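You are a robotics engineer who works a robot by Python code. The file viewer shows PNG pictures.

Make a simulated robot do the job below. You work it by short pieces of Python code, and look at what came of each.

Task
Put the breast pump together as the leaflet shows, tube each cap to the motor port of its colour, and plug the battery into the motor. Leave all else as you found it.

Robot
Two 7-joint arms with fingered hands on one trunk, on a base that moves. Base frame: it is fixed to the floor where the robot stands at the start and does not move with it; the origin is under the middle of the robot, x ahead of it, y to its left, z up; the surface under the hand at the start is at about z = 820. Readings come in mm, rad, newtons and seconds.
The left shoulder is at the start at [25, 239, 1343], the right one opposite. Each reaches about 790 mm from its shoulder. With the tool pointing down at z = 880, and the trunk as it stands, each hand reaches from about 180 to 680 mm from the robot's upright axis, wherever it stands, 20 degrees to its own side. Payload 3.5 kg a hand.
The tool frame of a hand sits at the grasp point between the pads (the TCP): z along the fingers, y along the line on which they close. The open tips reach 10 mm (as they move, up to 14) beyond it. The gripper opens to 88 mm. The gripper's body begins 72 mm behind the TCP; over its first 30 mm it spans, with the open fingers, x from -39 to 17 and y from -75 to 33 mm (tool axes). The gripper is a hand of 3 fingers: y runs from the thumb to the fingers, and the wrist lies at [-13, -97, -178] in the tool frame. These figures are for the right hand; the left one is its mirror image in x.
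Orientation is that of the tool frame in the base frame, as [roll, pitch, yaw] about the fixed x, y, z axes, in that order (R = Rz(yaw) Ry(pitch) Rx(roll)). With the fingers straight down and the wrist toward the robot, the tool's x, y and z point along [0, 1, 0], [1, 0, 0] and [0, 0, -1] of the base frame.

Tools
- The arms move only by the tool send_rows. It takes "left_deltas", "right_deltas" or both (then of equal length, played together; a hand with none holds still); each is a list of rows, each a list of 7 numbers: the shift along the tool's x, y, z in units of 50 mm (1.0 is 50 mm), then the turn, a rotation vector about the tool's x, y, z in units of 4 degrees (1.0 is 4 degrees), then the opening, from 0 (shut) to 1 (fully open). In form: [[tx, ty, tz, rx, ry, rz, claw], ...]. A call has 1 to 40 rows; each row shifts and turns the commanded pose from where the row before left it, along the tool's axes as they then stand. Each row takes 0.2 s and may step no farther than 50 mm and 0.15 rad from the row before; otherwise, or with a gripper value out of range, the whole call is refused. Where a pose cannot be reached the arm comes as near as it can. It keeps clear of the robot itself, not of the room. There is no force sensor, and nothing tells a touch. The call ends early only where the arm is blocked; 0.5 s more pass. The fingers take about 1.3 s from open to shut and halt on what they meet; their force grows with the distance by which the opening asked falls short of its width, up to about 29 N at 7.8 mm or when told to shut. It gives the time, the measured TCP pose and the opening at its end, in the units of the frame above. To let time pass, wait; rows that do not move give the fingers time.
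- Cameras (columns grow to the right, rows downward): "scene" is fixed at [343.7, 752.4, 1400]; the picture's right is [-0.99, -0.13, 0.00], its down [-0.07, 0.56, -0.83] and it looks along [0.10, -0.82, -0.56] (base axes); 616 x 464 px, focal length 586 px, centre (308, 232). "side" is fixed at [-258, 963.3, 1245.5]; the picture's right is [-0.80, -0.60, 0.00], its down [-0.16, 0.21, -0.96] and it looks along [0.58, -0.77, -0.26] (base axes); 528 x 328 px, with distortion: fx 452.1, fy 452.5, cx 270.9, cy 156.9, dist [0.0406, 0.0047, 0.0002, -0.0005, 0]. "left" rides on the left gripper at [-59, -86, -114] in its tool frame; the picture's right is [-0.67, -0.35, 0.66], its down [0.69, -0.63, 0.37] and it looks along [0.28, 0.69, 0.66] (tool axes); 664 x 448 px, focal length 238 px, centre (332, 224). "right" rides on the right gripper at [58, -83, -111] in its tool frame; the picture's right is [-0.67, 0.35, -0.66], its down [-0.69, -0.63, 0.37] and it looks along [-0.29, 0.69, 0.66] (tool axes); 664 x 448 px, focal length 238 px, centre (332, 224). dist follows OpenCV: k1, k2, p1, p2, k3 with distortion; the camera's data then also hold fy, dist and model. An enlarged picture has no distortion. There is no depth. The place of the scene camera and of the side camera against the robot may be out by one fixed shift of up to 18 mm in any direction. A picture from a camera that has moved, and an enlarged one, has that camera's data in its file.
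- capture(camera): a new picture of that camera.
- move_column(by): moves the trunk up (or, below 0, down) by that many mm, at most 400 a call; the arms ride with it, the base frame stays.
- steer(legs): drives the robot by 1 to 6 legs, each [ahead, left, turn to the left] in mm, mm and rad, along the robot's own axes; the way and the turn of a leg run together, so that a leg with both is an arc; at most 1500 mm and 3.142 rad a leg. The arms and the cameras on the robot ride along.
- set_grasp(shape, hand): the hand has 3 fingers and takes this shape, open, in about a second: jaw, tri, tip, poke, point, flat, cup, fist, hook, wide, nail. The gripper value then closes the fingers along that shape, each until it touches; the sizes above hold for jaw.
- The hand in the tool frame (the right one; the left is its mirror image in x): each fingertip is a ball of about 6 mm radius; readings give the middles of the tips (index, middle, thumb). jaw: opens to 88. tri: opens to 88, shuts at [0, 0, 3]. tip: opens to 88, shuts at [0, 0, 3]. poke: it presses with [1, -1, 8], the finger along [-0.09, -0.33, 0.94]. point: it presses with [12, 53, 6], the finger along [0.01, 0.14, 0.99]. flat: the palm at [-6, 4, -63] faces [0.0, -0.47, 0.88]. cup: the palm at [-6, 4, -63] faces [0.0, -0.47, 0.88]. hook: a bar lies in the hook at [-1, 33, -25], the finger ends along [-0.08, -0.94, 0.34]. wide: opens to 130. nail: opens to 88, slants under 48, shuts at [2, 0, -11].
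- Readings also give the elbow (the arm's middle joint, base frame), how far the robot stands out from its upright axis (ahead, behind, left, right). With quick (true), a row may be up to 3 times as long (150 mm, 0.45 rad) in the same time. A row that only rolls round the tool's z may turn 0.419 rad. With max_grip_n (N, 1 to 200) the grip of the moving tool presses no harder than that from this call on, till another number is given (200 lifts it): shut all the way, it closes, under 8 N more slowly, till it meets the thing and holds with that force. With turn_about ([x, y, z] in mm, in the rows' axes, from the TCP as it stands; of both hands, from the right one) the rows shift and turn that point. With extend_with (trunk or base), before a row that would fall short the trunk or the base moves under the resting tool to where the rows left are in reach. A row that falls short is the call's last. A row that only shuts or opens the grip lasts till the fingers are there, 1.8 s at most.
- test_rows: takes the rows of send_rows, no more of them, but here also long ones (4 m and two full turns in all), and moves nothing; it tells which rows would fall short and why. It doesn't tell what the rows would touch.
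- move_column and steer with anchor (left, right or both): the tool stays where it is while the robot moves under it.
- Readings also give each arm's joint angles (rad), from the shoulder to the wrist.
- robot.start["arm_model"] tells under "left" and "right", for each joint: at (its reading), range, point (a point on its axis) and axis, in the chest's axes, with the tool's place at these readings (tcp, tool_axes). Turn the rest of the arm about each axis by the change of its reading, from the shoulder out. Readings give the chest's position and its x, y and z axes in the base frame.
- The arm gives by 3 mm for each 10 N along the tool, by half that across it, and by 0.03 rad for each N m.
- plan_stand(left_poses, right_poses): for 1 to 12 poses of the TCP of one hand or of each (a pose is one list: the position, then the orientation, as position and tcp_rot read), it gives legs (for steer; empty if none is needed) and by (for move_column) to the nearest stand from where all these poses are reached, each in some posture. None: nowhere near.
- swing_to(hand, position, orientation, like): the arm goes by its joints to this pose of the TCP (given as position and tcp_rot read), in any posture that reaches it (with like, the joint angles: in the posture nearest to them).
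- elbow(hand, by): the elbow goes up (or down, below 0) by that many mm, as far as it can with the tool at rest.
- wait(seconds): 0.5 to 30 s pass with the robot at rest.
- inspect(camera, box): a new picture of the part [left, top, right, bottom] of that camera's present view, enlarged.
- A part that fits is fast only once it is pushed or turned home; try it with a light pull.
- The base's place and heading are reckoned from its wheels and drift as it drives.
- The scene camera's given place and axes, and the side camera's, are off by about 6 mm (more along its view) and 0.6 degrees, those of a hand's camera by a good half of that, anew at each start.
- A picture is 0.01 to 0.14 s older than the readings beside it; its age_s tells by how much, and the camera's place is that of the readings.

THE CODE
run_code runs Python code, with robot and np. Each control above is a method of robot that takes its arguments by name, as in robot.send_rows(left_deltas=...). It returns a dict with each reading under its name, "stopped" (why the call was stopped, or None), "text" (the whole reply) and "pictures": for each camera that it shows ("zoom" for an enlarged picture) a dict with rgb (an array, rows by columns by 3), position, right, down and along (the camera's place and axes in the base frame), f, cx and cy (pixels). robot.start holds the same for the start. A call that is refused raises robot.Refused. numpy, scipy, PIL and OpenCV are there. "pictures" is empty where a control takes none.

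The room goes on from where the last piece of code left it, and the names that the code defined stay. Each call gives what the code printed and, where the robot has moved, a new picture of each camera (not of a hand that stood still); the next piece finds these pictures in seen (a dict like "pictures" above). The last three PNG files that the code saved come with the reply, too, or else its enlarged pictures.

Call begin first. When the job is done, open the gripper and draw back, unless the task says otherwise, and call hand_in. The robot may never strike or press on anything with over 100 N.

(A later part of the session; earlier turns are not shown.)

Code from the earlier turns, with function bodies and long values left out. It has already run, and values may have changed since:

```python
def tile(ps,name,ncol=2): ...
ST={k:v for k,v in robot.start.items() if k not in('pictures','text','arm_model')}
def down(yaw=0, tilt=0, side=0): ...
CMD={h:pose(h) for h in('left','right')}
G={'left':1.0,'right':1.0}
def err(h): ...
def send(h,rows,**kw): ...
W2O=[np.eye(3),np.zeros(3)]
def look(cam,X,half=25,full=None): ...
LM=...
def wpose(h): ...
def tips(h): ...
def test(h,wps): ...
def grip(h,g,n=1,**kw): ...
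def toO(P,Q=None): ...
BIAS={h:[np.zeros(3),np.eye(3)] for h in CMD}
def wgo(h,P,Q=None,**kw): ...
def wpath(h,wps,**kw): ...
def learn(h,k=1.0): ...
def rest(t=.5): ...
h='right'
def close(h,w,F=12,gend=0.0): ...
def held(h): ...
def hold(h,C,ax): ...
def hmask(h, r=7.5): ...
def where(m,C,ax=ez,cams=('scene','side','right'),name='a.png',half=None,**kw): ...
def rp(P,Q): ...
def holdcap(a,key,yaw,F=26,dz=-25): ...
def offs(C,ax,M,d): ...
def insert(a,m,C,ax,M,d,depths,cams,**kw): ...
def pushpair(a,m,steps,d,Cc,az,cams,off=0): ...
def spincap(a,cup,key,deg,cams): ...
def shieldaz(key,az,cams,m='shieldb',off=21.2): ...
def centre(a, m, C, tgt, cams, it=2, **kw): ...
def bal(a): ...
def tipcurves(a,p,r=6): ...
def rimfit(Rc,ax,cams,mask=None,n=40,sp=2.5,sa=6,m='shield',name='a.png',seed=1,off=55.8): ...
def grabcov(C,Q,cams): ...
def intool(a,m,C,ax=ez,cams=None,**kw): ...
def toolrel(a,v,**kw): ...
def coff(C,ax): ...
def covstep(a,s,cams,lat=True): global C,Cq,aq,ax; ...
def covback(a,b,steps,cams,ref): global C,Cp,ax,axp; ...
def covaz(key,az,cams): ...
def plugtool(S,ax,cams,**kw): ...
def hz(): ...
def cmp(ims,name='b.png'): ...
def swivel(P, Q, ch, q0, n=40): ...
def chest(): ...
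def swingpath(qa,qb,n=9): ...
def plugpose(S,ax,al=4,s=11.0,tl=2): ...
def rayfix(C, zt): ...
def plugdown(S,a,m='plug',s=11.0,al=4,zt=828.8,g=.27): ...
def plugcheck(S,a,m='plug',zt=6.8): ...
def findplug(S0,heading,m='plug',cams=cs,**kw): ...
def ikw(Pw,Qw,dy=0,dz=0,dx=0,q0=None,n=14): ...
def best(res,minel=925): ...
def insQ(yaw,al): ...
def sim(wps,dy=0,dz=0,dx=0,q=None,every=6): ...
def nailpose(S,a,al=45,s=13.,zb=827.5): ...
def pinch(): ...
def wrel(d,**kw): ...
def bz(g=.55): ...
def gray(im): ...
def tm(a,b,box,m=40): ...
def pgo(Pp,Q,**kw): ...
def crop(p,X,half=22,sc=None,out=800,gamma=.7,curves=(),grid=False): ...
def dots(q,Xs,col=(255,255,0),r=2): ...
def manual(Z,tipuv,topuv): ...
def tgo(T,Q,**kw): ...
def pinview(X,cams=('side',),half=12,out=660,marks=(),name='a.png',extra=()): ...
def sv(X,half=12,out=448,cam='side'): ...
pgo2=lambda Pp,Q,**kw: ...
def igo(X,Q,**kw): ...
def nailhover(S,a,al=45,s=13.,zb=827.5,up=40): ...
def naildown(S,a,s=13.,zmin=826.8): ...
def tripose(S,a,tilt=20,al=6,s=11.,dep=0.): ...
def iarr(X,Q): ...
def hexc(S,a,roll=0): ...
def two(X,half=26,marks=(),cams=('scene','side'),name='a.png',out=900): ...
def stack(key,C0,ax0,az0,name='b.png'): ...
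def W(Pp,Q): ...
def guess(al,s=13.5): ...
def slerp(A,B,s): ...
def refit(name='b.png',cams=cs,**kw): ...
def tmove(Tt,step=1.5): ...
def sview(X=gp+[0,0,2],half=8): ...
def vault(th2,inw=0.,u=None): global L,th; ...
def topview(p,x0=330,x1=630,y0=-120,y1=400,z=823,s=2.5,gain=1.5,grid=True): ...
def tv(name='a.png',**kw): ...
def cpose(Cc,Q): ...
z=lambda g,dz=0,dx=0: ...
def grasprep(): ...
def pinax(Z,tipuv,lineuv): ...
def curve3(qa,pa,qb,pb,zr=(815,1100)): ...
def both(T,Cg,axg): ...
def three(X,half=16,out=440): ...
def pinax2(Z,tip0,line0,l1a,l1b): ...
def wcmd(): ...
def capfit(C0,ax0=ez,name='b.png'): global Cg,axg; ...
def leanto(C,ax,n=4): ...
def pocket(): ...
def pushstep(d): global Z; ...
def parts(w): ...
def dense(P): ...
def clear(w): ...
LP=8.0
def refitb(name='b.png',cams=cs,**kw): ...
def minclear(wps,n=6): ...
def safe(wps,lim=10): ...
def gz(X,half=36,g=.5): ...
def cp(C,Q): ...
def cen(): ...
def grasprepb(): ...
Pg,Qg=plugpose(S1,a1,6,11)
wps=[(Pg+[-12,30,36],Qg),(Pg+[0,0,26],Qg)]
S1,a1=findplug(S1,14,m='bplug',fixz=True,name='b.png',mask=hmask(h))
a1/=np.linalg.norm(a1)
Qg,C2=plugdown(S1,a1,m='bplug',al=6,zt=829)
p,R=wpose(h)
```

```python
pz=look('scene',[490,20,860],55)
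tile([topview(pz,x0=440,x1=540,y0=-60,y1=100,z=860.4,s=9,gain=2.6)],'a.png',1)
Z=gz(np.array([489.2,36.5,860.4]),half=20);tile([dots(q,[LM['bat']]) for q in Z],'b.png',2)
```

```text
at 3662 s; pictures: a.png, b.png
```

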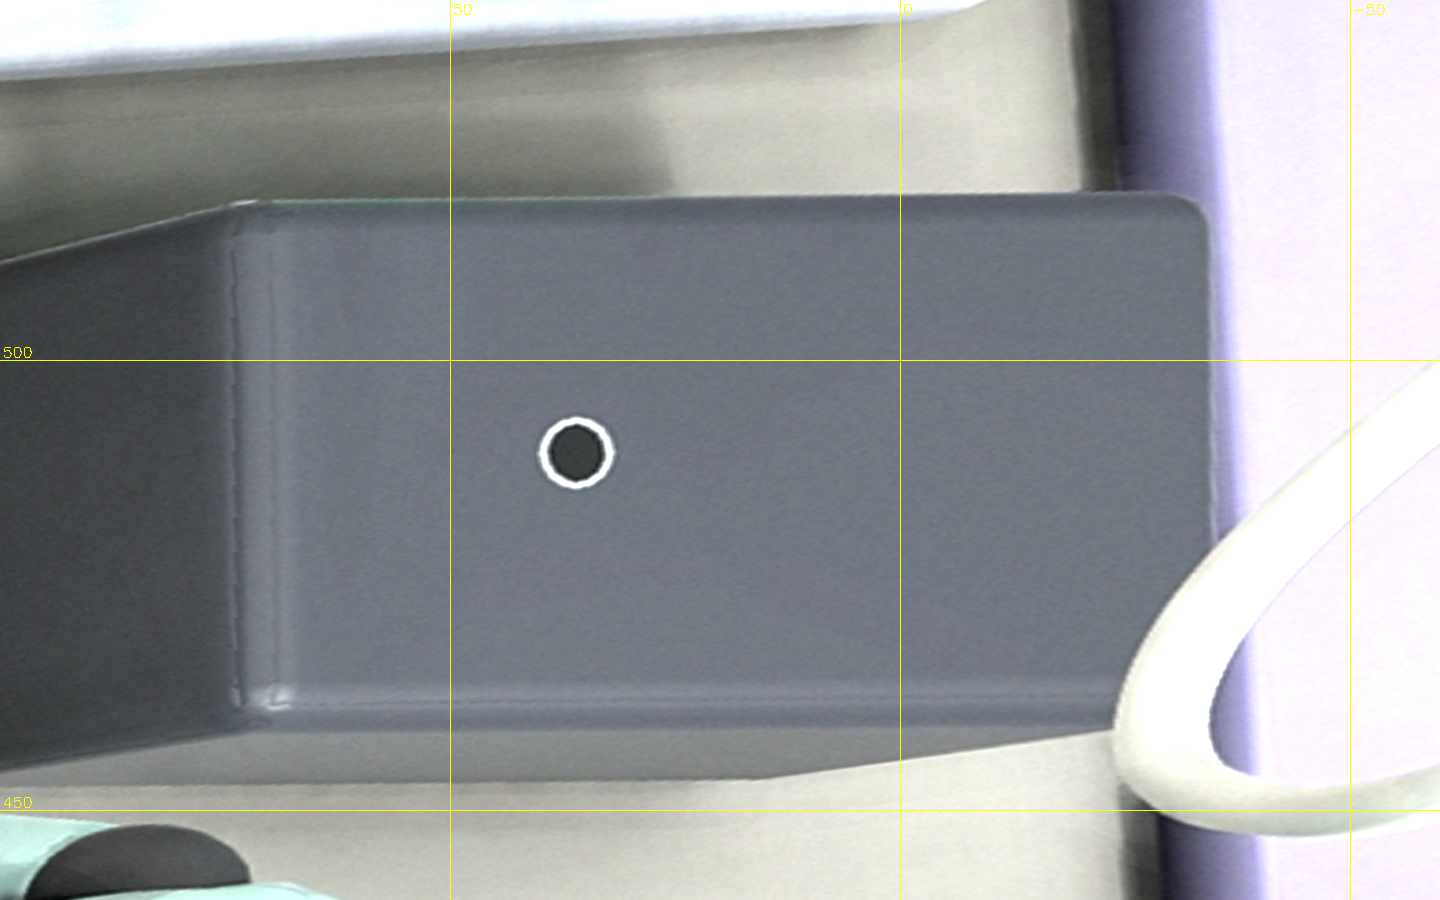

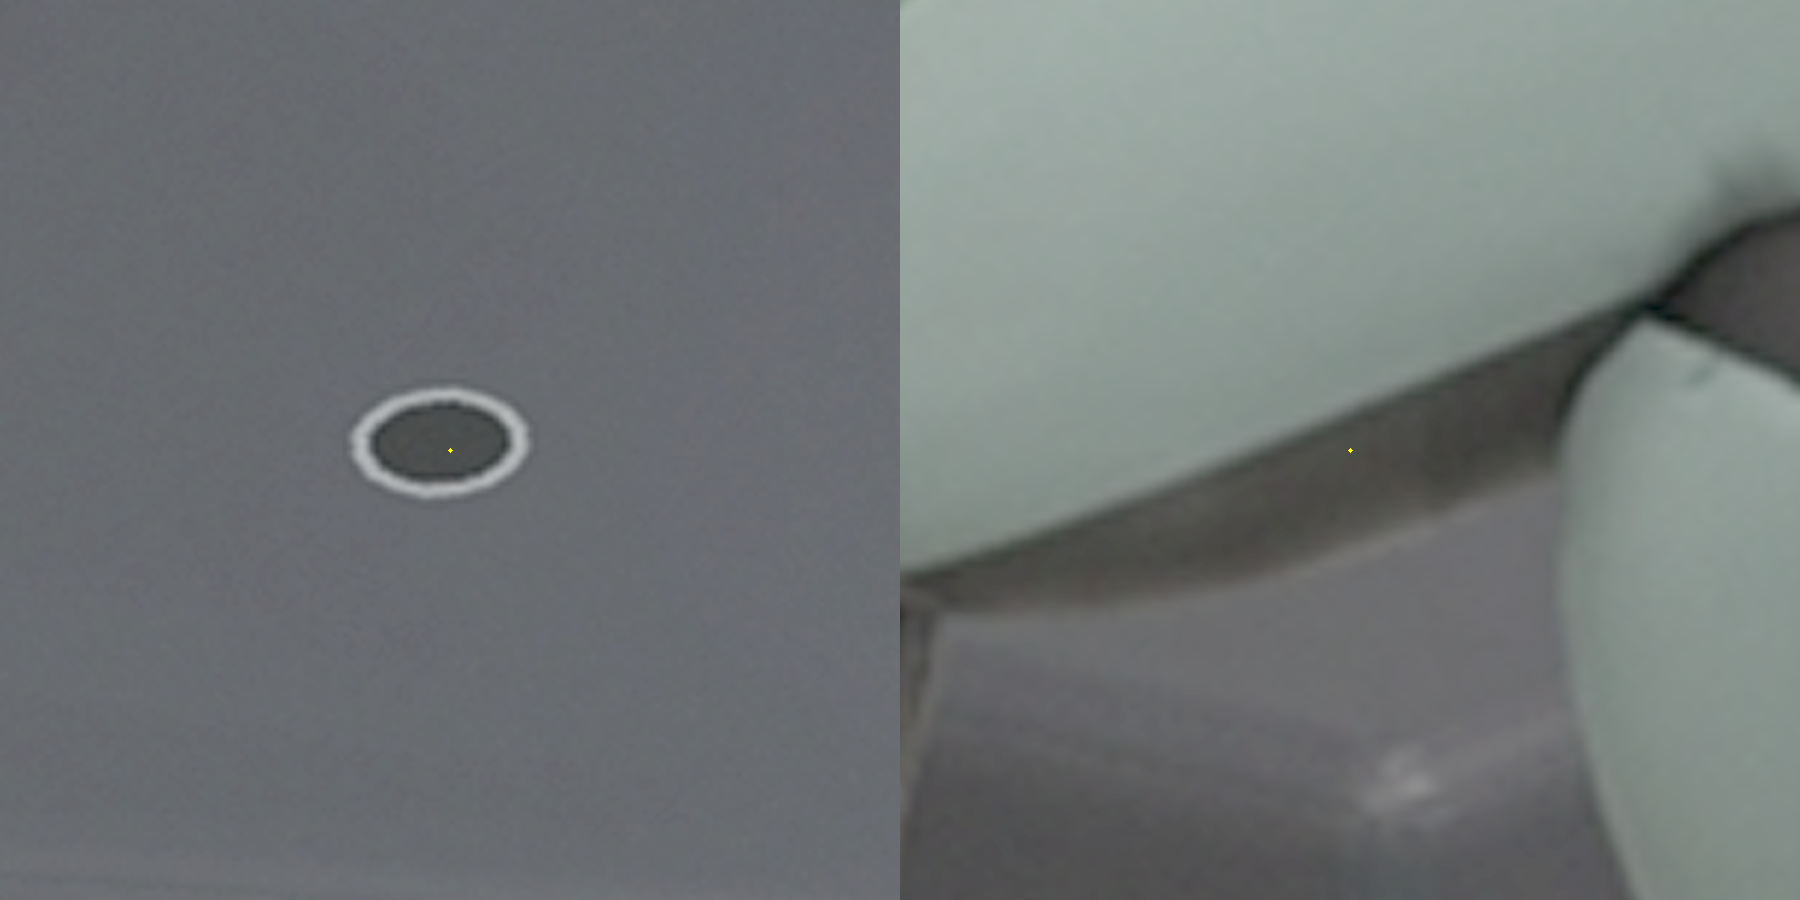

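```python
LM['bat']=np.array([489.7,36.0,860.4])
Qa=down(10,15,-6);Qb=down(0,27,-9)
wps=[cp([405,130,850],Qa),cp([402,80,866],down(6,22,-7)),cp([420,20,878],Qb),cp([450,-10,882],Qb),cp([465,-10,875],Qb)]
for w in wps: print(w[0],clear(w))
print(safe(wps))
print(clear(cp([465,-10,862],down(0,27,-17))))
for yaw in (30,45,60):
  for al in (20,27):
    Qi=insQ(yaw,al);P=LM['bat']+[0,0,11]; print(yaw,al,clear((P+[0,0,15],Qi)),'||',clear((P,Qi)),test(h,[toO(P+[0,0,15],Qi),toO(P,Qi)])[:80])
```

```text
[400.9  129.66 855.06] green 35 kn2 | pink 155 kn | cover 139 kn2
[397.29  79.99 870.51] green 28 kn | pink 195 idx | cover 110 kn2
[414.95  20.69 882.07] green 49 kn | pink 224 idx | cover 75 kn2
[444.95  -9.31 886.07] green 63 kn | pink 231 idx | cover 40 kn2
[459.95  -9.31 879.07] green 59 kn | pink 223 idx | cover 28 kn2
(26, 'green', 'kn2', array([399., 105., 863.])) every row is in reach
True
green 55 back | pink 216 kn | cover 36 kn2
30 20 green 40 thumb | pink 200 thumb | cover 48 kn || green 44 cam | pink 201 thumb | cover 60 kn every row is in reach
30 27 green 35 thumb | pink 198 thumb | cover 41 kn || green 33 cam | pink 198 thumb | cover 54 kn every row is in reach
45 20 green 50 thumb | pink 211 thumb | cover 40 kn || green 60 thumb | pink 212 thumb | cover 54 kn every row is in reach
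45 27 green 45 thumb | pink 209 thumb | cover 34 kn || green 55 thumb | pink 209 thumb | cover 48 kn every row is in reach
60 20 green 61 thumb | pink 212 idx | cover 35 kn || green 69 thumb | pink 212 idx | cover 50 kn every row is in reach
60 27 green 56 thumb | pink 210 idx | cover 29 kn || green 64 thumb | pink 210 idx | cover 44 kn every row is in reach
at 3662 s; pictures: scene, side
```

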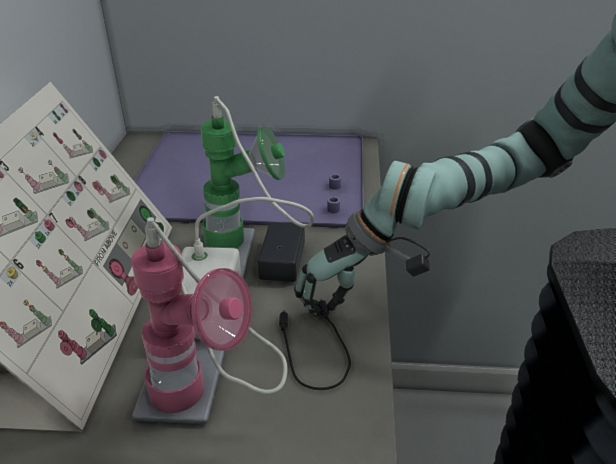

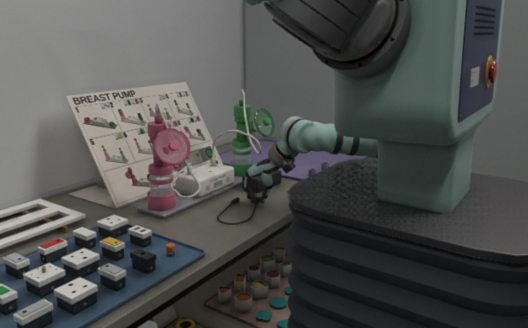

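```python
Qb=down(-3,30,-8)
wps=[cp([405,130,850],Qa),cp([402,85,868],down(6,26,-7)),cp([425,45,884],down(0,32,-7)),cp([472,14,886],down(-5,34,-7))]
if safe(wps):
    wpath(h,wps,step=8,astep=2,quiet=True);rest();print(ST['right_width'])
    refitb();grasprepb()
```

```text
(27, 'green', 'kn', array([408.,  65., 880.])) every row is in reach
12.2
bplug score 71/140 C [472.62   4.67 884.67] ax [  0.3  -89.58  -0.29]
tip [472.66  -3.33 884.63] tilt 89.7 tool (array([-17.75,   3.39,  10.01]), array([-0.98,  0.07,  0.17])) alpha [4.03 9.65] pinch above shoulder 14.4 off axis [-0.8  -0.52 -4.46]
centre in tool [0.93 2.06 6.82] tips from shoulder [17.01  2.89 11.72] tips beyond axis [-2.82 -5.63 -6.21]
at 3669 s; pictures: scene, right, side, b.png
```

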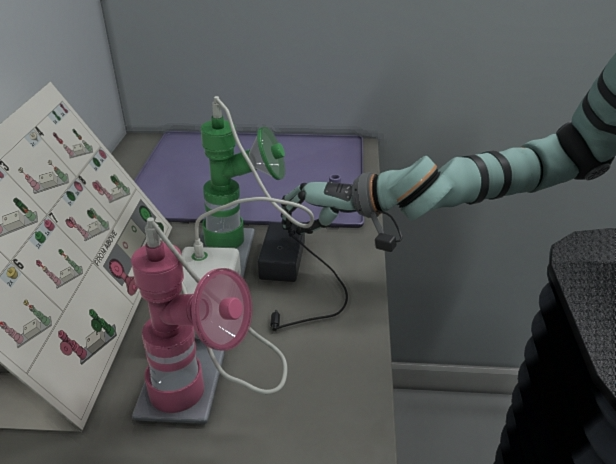

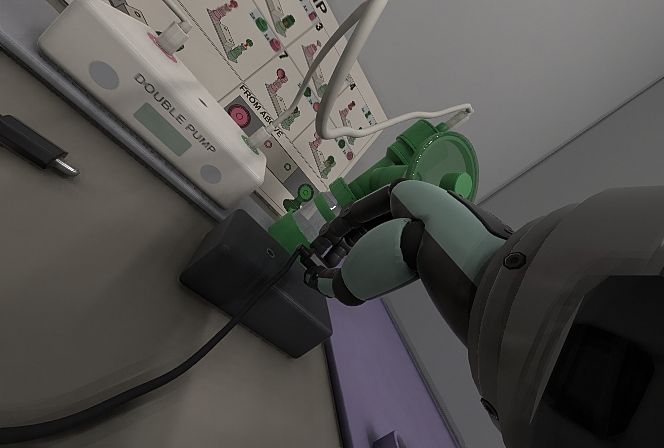

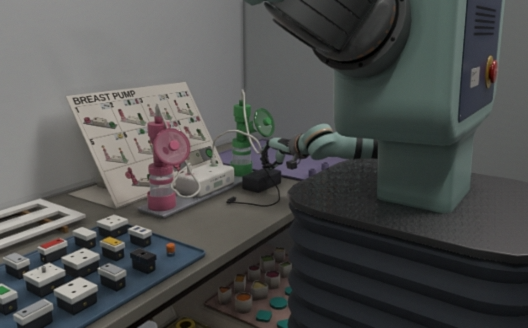

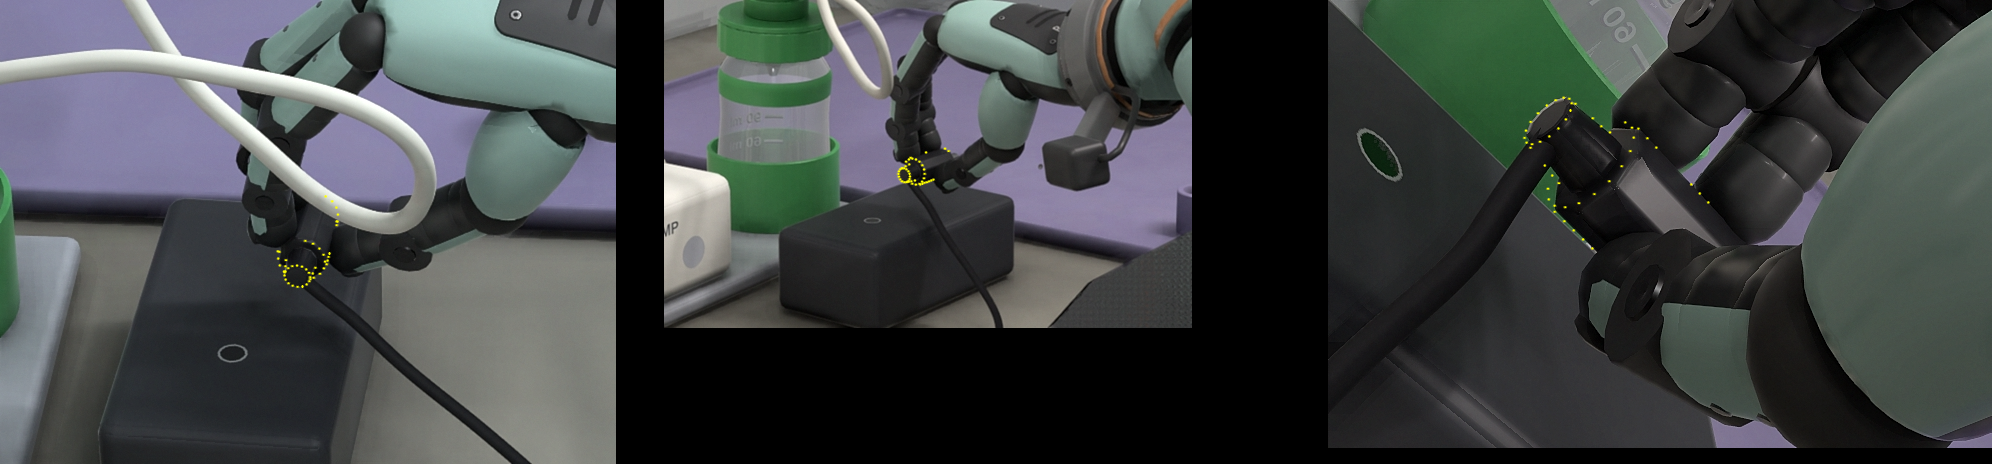

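```python
Qb=down(-2,30,-10)
C0=np.array([465.2,12,865.8])
P,_=cp(C0+[0,0,5],Qb)
wgo(h,P,Qb,step=6,astep=2,quiet=True);rest();learn(h)
d=C0-cen();print(d);wrel(d,step=2.5)
print(ST['right_width'],err(h)[0]-BIAS[h][0])
refitb();grasprepb();print('centre',cen(),tips(h))
Z=gz(C0,half=28);tile(Z,'a.png',2)
```

```text
[-1.34  0.74 -4.77]
10.9 [0.24 0.56 0.47]
bplug score 75/138 C [464.59   2.33 866.05] ax [ -2.76 -87.24   0.01]
tip [464.2   -5.66 866.05] tilt 90.0 tool (array([-17.08,   1.43,   9.82]), array([-0.99, -0.01,  0.16])) alpha [-0.53  9.37] pinch above shoulder 14.0 off axis [-0.57  0.56 -3.43]
centre in tool [1.67 1.61 6.72] tips from shoulder [17.08  2.94 10.91] tips beyond axis [-2.89 -5.63 -4.08]
centre [465.12  13.32 866.05] [[472.96  19.03 873.8 ]
 [471.36   4.95 876.43]
 [455.03  13.71 864.87]]
at 3672 s; pictures: scene, right, side, b.png, a.png
```

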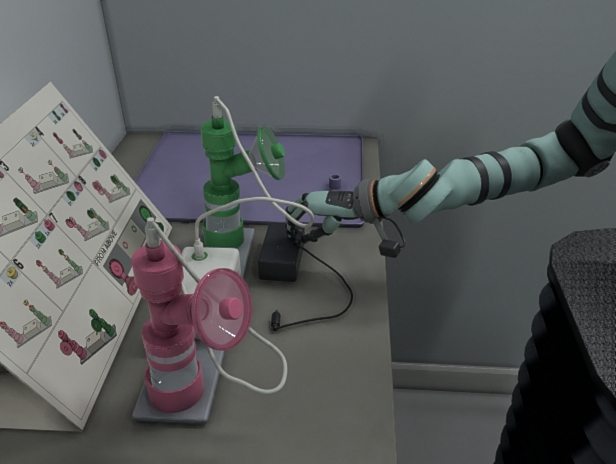

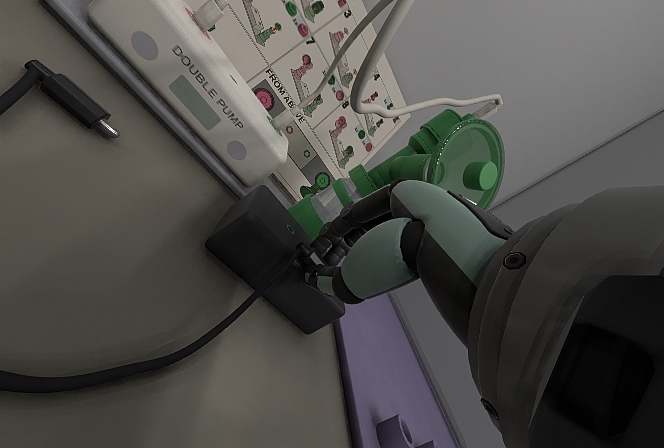

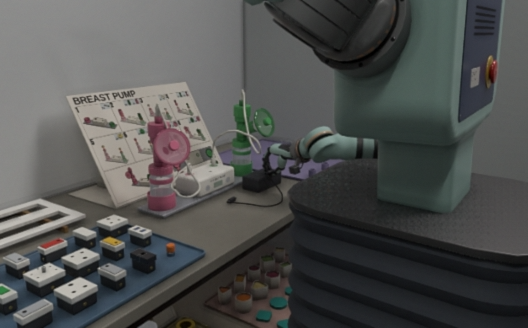

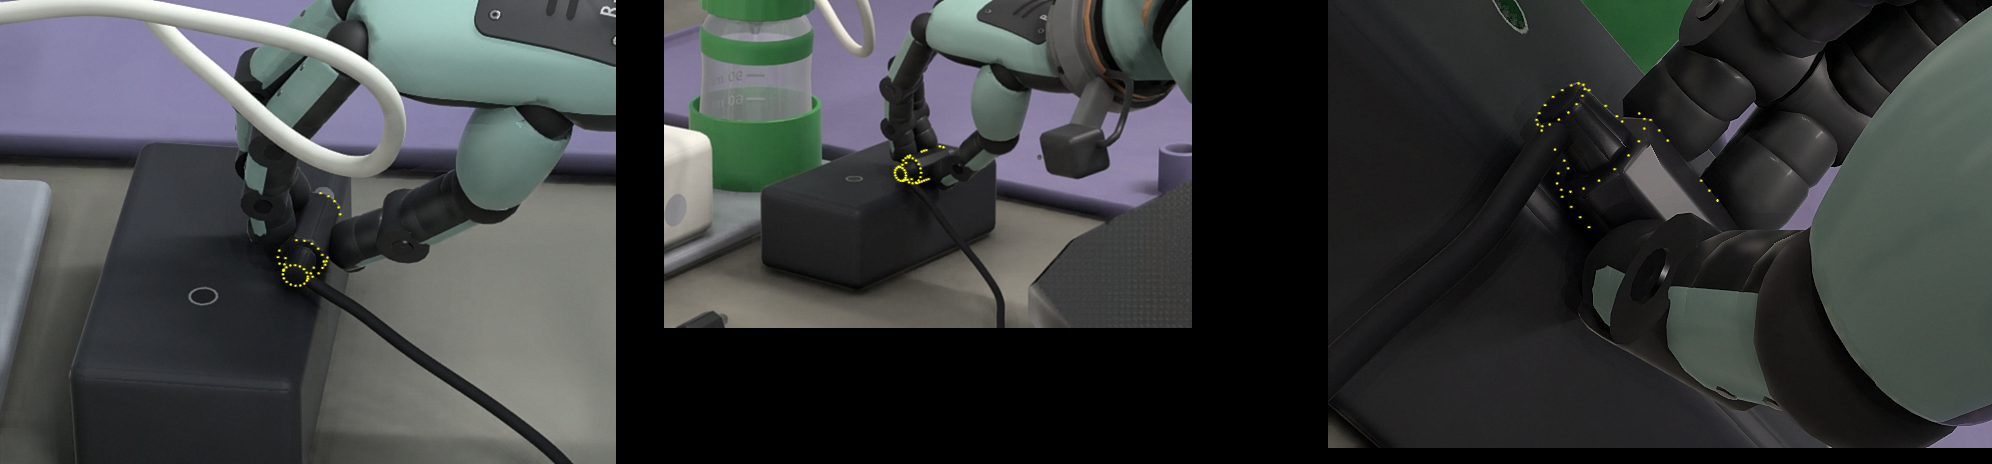

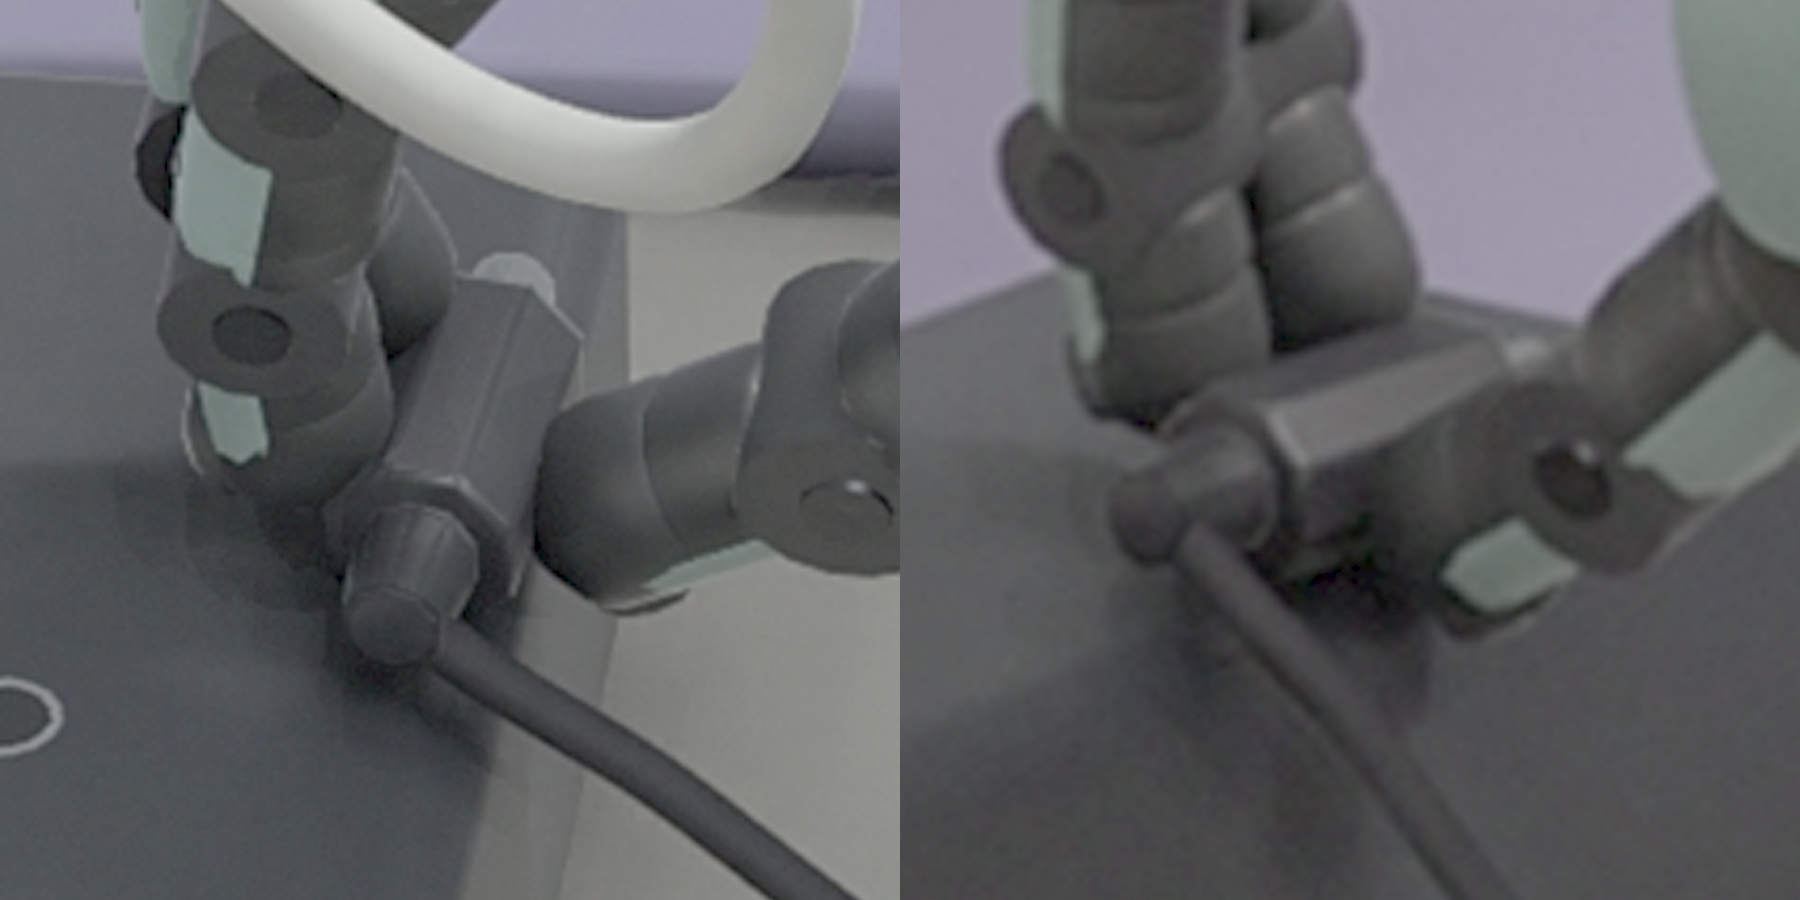

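```python
print(ST['right_fingertips'])
Cc=cen();p,R=wpose(h)
Qf=down(-2,30,-18)
Pf=Cc-Qf@np.array([-1.0,0.3,0.3])
print('now',p,'target',Pf,'thumb then',Pf+Qf@np.array([0,-13,2.]),'idx',Pf+Qf@np.array([6.5,13.3,3.]))
# open with a small shift so the thumb stays beside the plug
p0,R0=CMD[h];d=R0.T@(W2O[0].T@np.array([1.2,0,0]))/50/4
send(h,[[float(d[0]),float(d[1]),float(d[2]),0,0,0,float(g)] for g in (.06,.10,.13,.16)]+[[0,0,0,0,0,0,.16]],max_grip_n=7);G[h]=.16
CMD[h]=(p0+W2O[0].T@np.array([1.2,0,0]),R0)
print(ST['right_width'],ST['right_fingertips'],tips(h))
Z=gz(C0,half=28);tile(Z,'a.png',2)
```

```text
[[7.1, 12.1, 2.9], [-7.3, 12.5, 2.5], [1.0, -7.7, 2.7]]
now [460.23  12.99 871.2 ] target [464.91  14.37 865.88] thumb then [454.58  14.11 857.73] idx [479.03  19.13 868.32]
13.6 [[6.9, 13.8, 3.6], [-7.0, 13.9, 4.3], [0.4, -10.1, 2.0]] [[475.53  18.8  873.44]
 [474.32   5.01 874.93]
 [453.32  13.4  863.77]]
at 3673 s; pictures: scene, side, a.png
```

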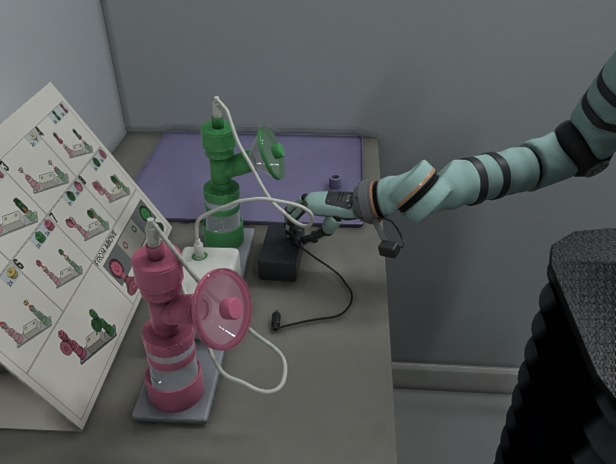

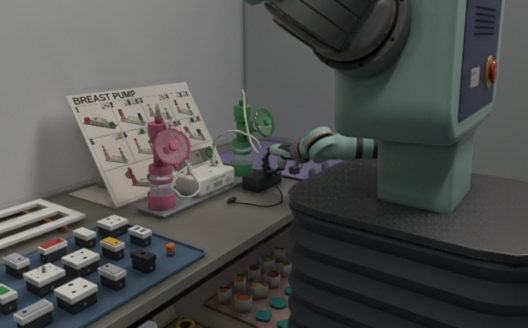

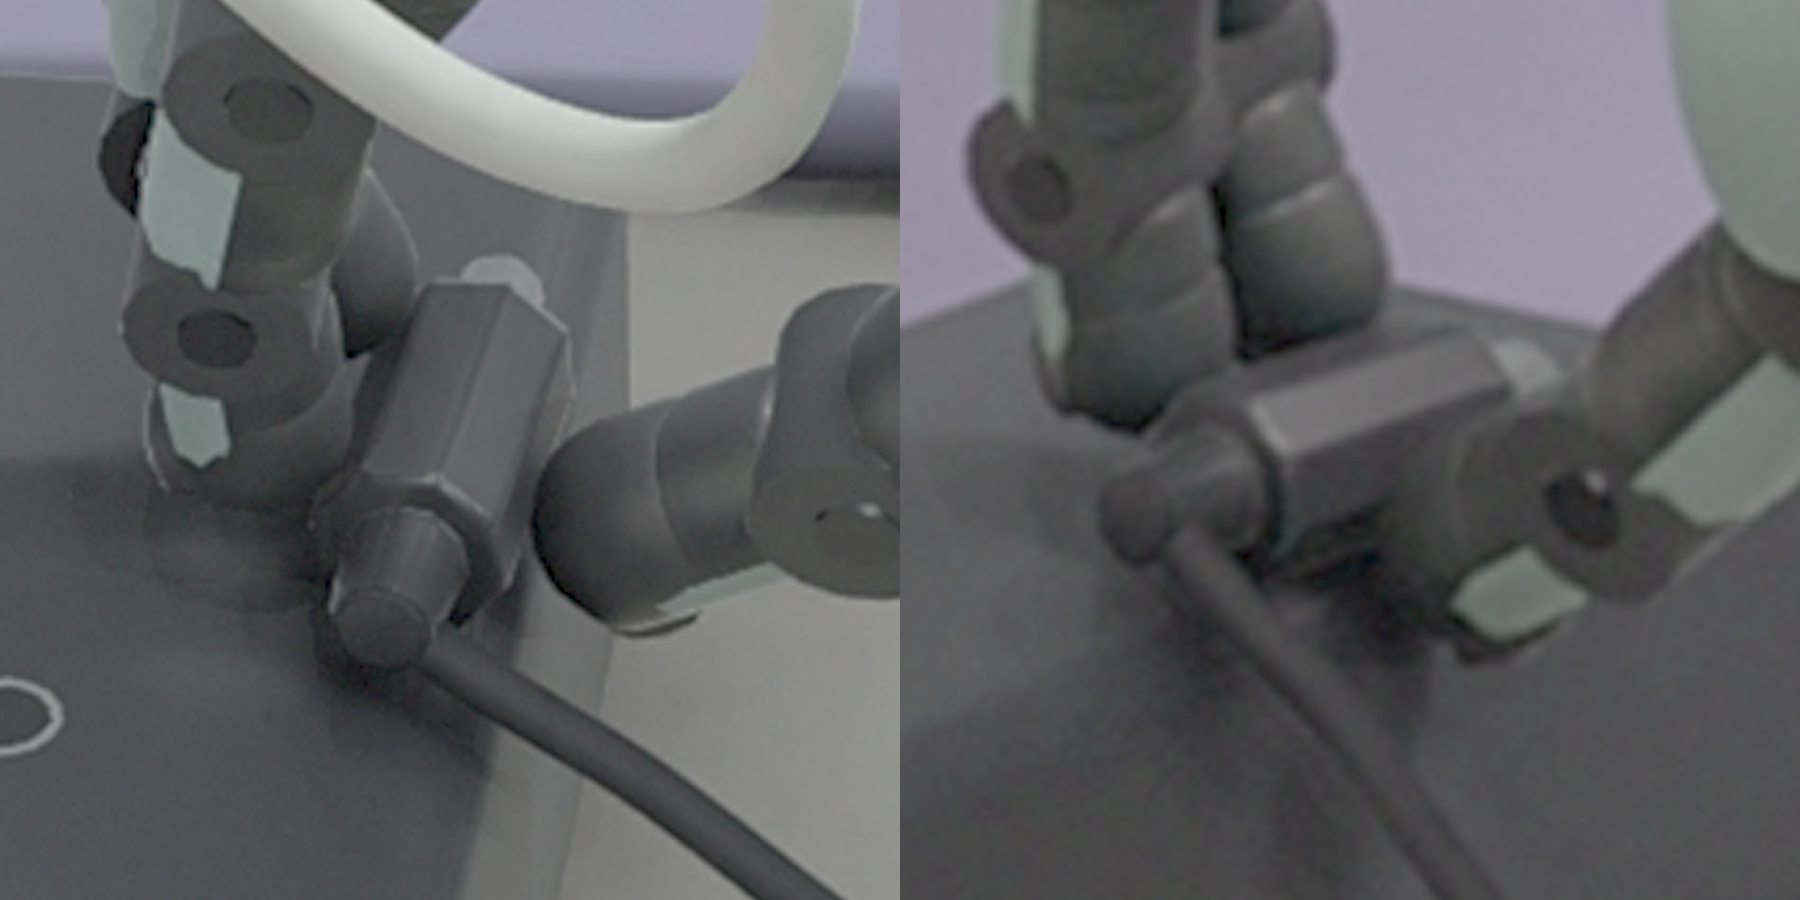

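```python
grip(h,.2,2)
T,a_=held(h)
S,ax=where('bplug',np.array([465.6,2.3,866]),np.array([-.03,-1,0]),mask=hmask(h),half=24,n=16,sp=1,sa=3,ranges=(2,1.3,1,.6),name='b.png')
Cc=S-11*ax;print(Cc)
f=np.array(ST['right_fingertips'])
for tl in (25,30):
  for yy in (1.9,.9):
    Qf=down(-2,tl,-18);Pf=Cc-Qf@np.array([-1.0,yy,0.3]);print(tl,yy,Pf,(Pf+f@Qf.T).round(1).tolist())
```

```text
right width 15.0 [[7.1, 14.6, 4.5], [-7.3, 15.5, 3.2], [0.9, -14.4, 3.5]]
bplug score 83/181 C [465.67   2.92 866.12] ax [ -1.66 -88.28   0.44]
[465.99  13.92 866.04]
25 1.9 [464.31  15.02 865.21] [[480.5, 19.8, 865.5], [478.4, 6.6, 871.1], [452.8, 15.2, 855.9]]
25 0.9 [465.22  14.99 865.64] [[481.4, 19.8, 865.9], [479.3, 6.6, 871.5], [453.7, 15.2, 856.3]]
30 1.9 [464.39  15.02 865.07] [[480.5, 19.8, 866.8], [477.9, 6.6, 872.1], [453.7, 15.2, 854.7]]
30 0.9 [465.26  14.99 865.57] [[481.3, 19.8, 867.3], [478.8, 6.6, 872.6], [454.6, 15.1, 855.2]]
at 3674 s; pictures: scene, side, b.png
```

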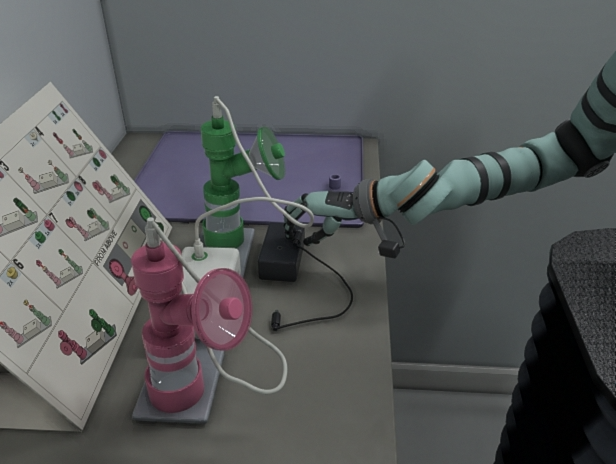

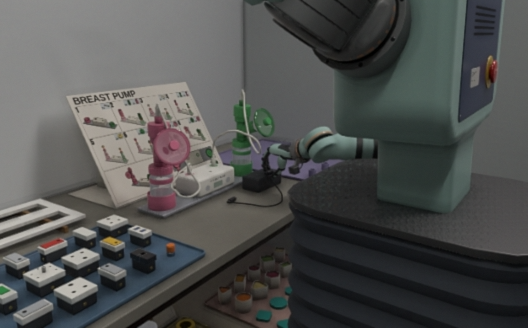

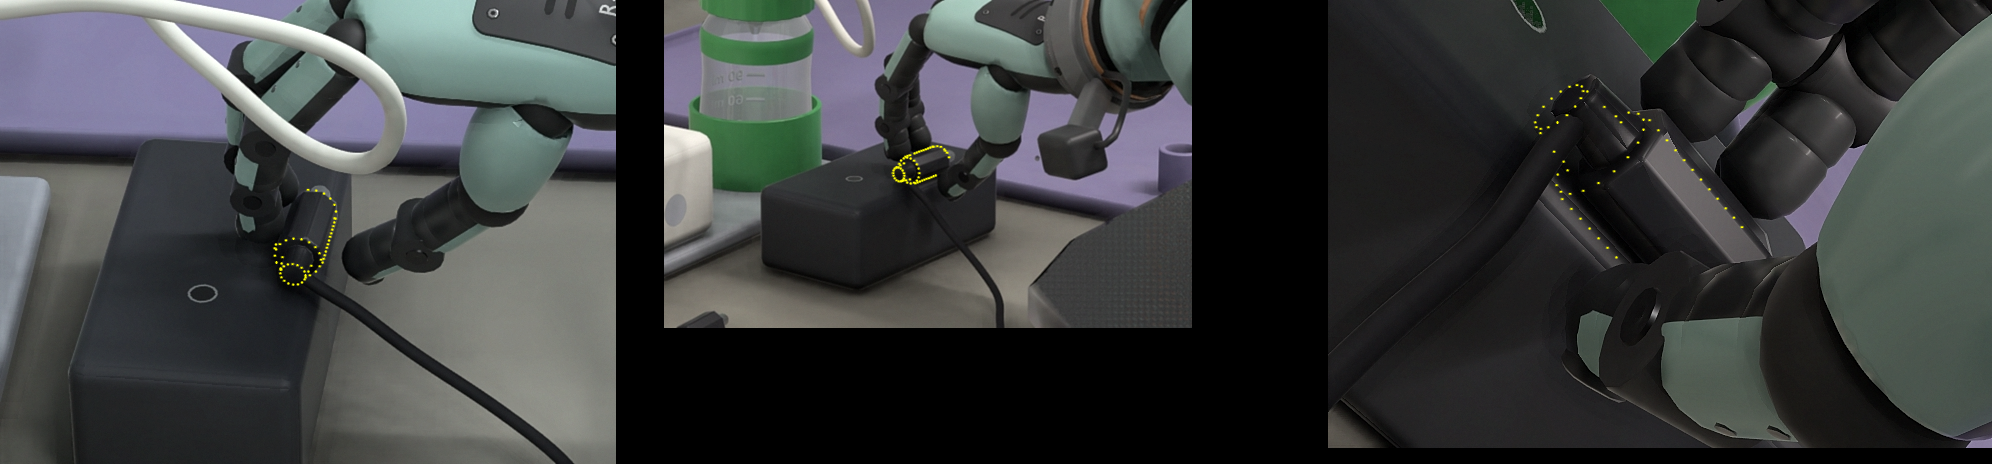

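```python
Qf=down(-2,31,-17);Pf=Cc-Qf@np.array([-1.0,2.0,0.6])
wgo(h,Pf-Qf[:,2]*3.5,Qf,step=2,astep=2,quiet=True);rest();learn(h)
d=Pf-wpose(h)[0];print(d);wrel(d,step=1.5);print(wpose(h)[0],Pf,err(h)[0]-BIAS[h][0],tips(h))
S,ax=where('bplug',S,ax,mask=hmask(h),half=24,n=16,sp=1,sa=3,ranges=(2,1.3,1,.6),name='b.png')
hold(h,S+LP*ax,ax);grasprepb()
Z=gz(C0,half=28);tile(Z,'a.png',2)
```

```text
[ 1.34 -2.77 -3.65]
[463.03  14.59 865.4 ] [464.17  15.11 865.25] [-1.14 -0.53  0.15] [[478.99  19.53 867.51]
 [475.97   4.38 871.67]
 [452.58  14.78 854.85]]
bplug score 87/177 C [465.03   3.18 866.13] ax [ -2.89 -87.11  -0.09]
centre in tool [-0.11  2.59  0.76] tips from shoulder [17.03  1.75 10.94] tips beyond axis [5.64 0.9  2.92]
at 3678 s; pictures: scene, right, side, b.png, a.png
```

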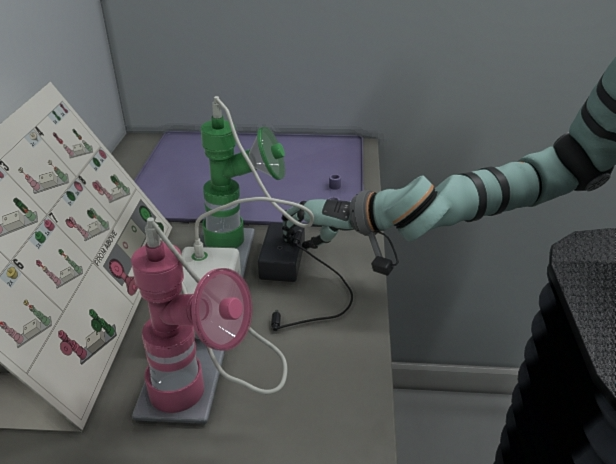

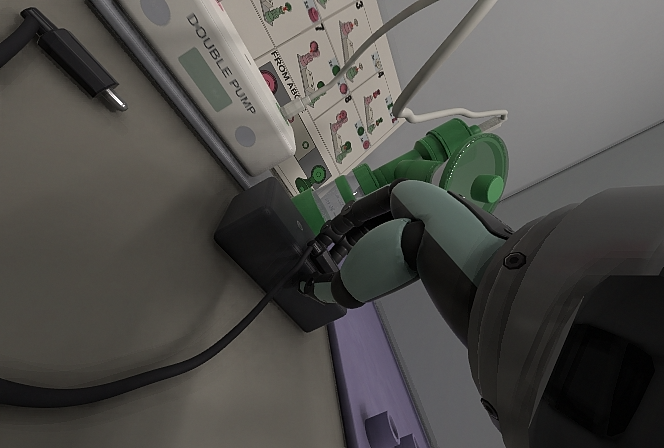

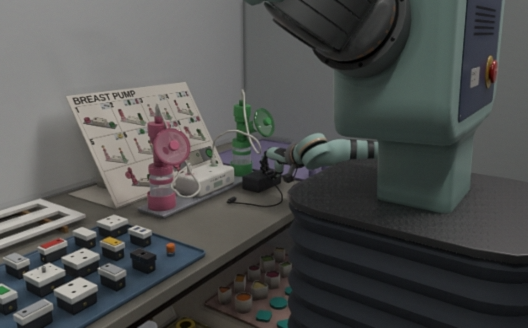

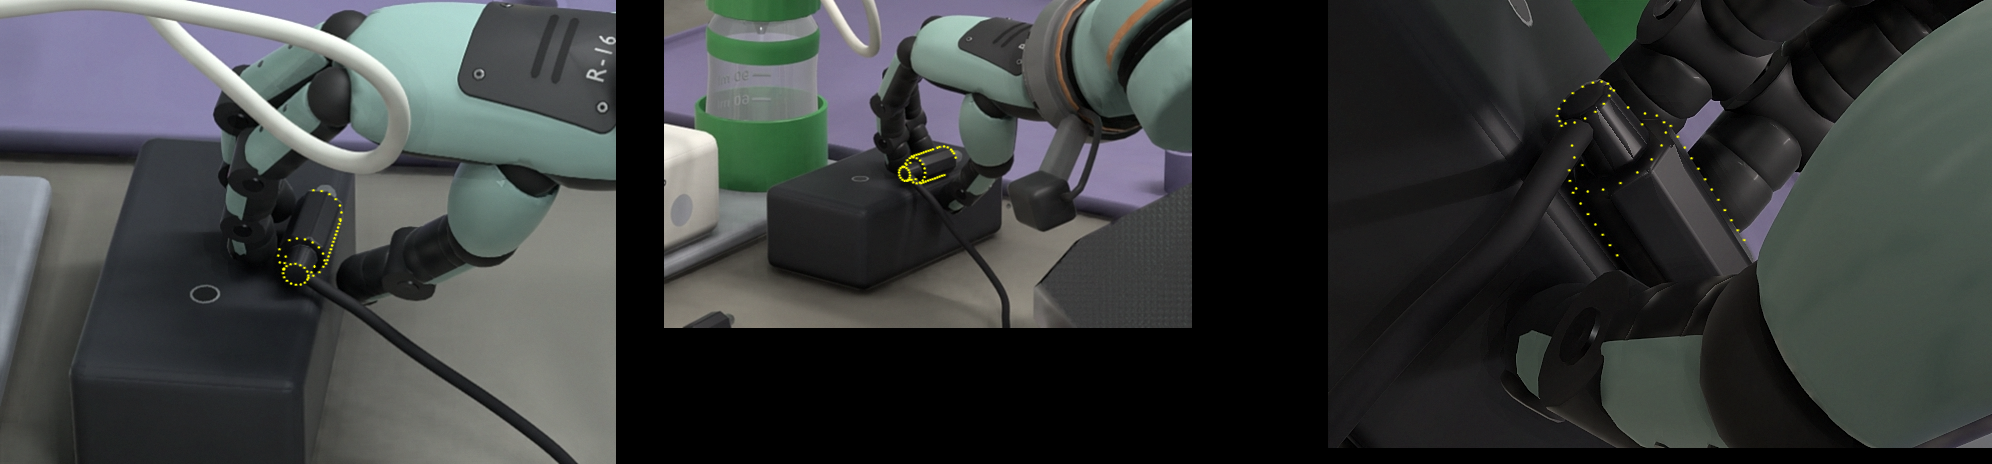

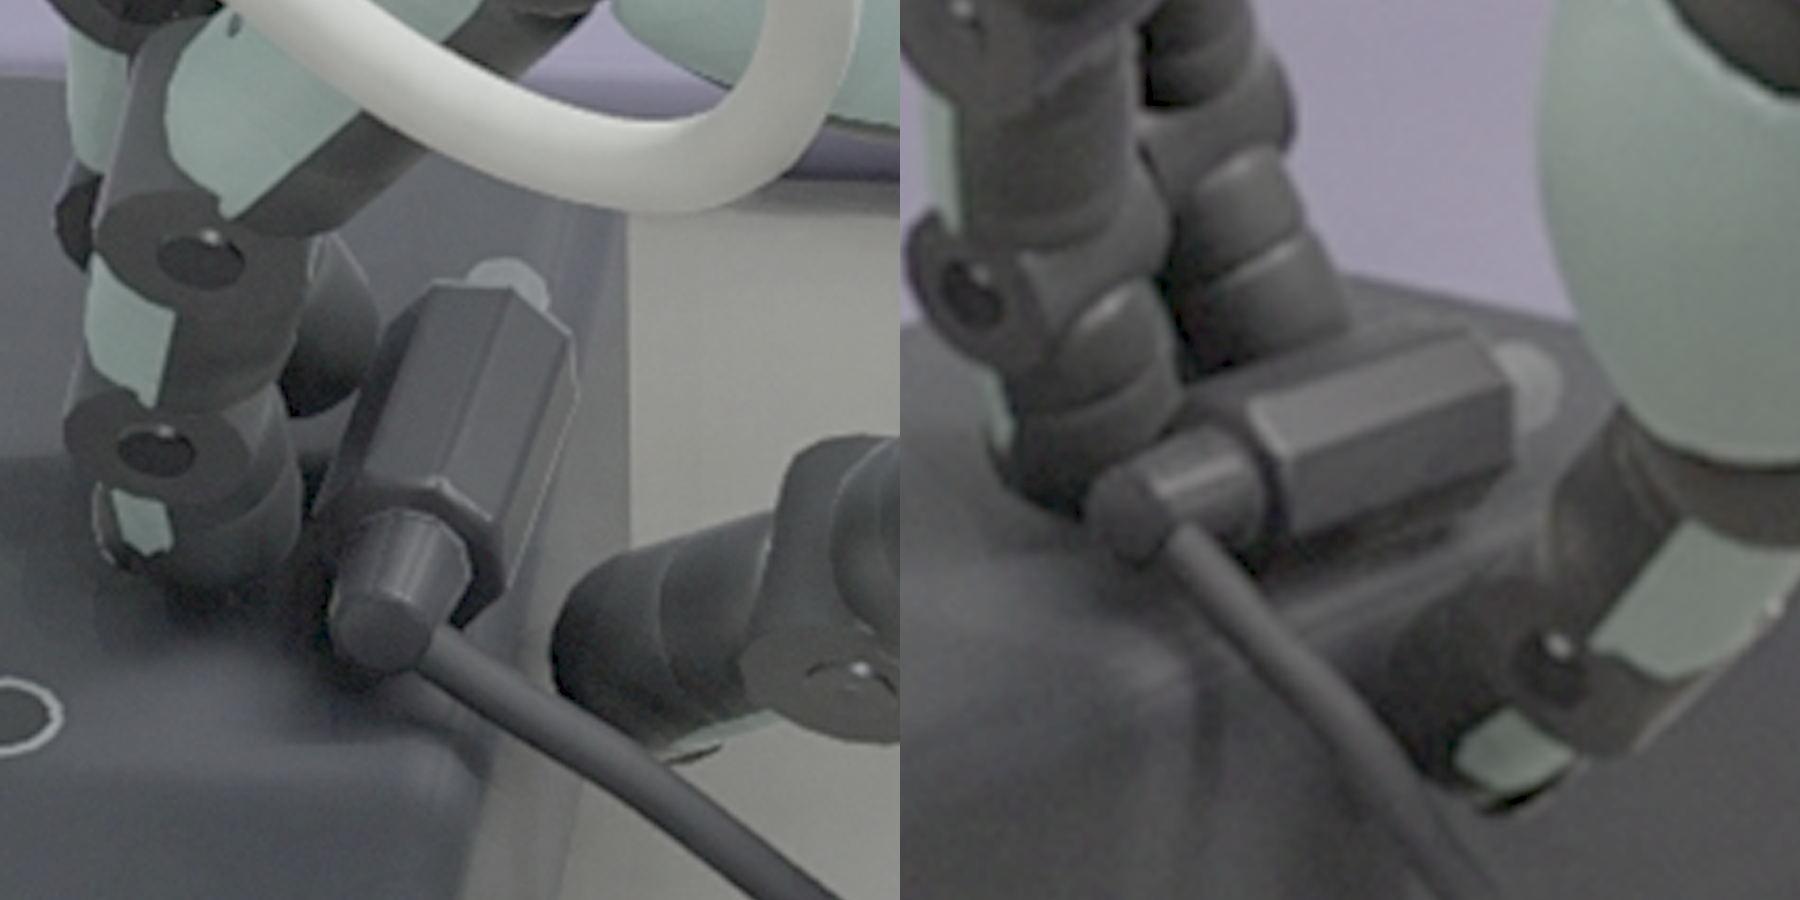

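```python
wrel([0,1.5,.7],step=1)
send(h,[[0,0,0,0,0,0,float(g)] for g in (.16,.13,.10,.07,.0,0)],max_grip_n=7);G[h]=0.
print(ST['right_width'],ST['right_fingertips'],tips(h))
hold(h,S+LP*ax+[-1.5,0,0],ax)
refitb();grasprepb()
Z=gz(C0,half=28);tile(Z,'a.png',2)
```

```text
13.1 [[7.6, 11.6, 4.1], [-7.8, 9.7, 2.3], [-0.7, -11.3, 1.8]] [[476.63  21.1  867.36]
 [471.3    7.07 871.69]
 [454.42  14.6  859.45]]
bplug score 61/146 C [459.69   4.03 865.75] ax [-14.21 -75.74  -1.16]
tip [457.73  -3.73 865.59] tilt 88.8 tool (array([-19.05,  -4.75,   4.04]), array([-0.96, -0.19,  0.2 ])) alpha [-11.05  11.33] pinch above shoulder 14.8 off axis [0.59 0.53 3.39]
centre in tool [-0.78 -1.1   0.31] tips from shoulder [20.74  5.92  8.82] tips beyond axis [5.29 0.54 1.45]
at 3680 s; pictures: scene, side, b.png, a.png
```

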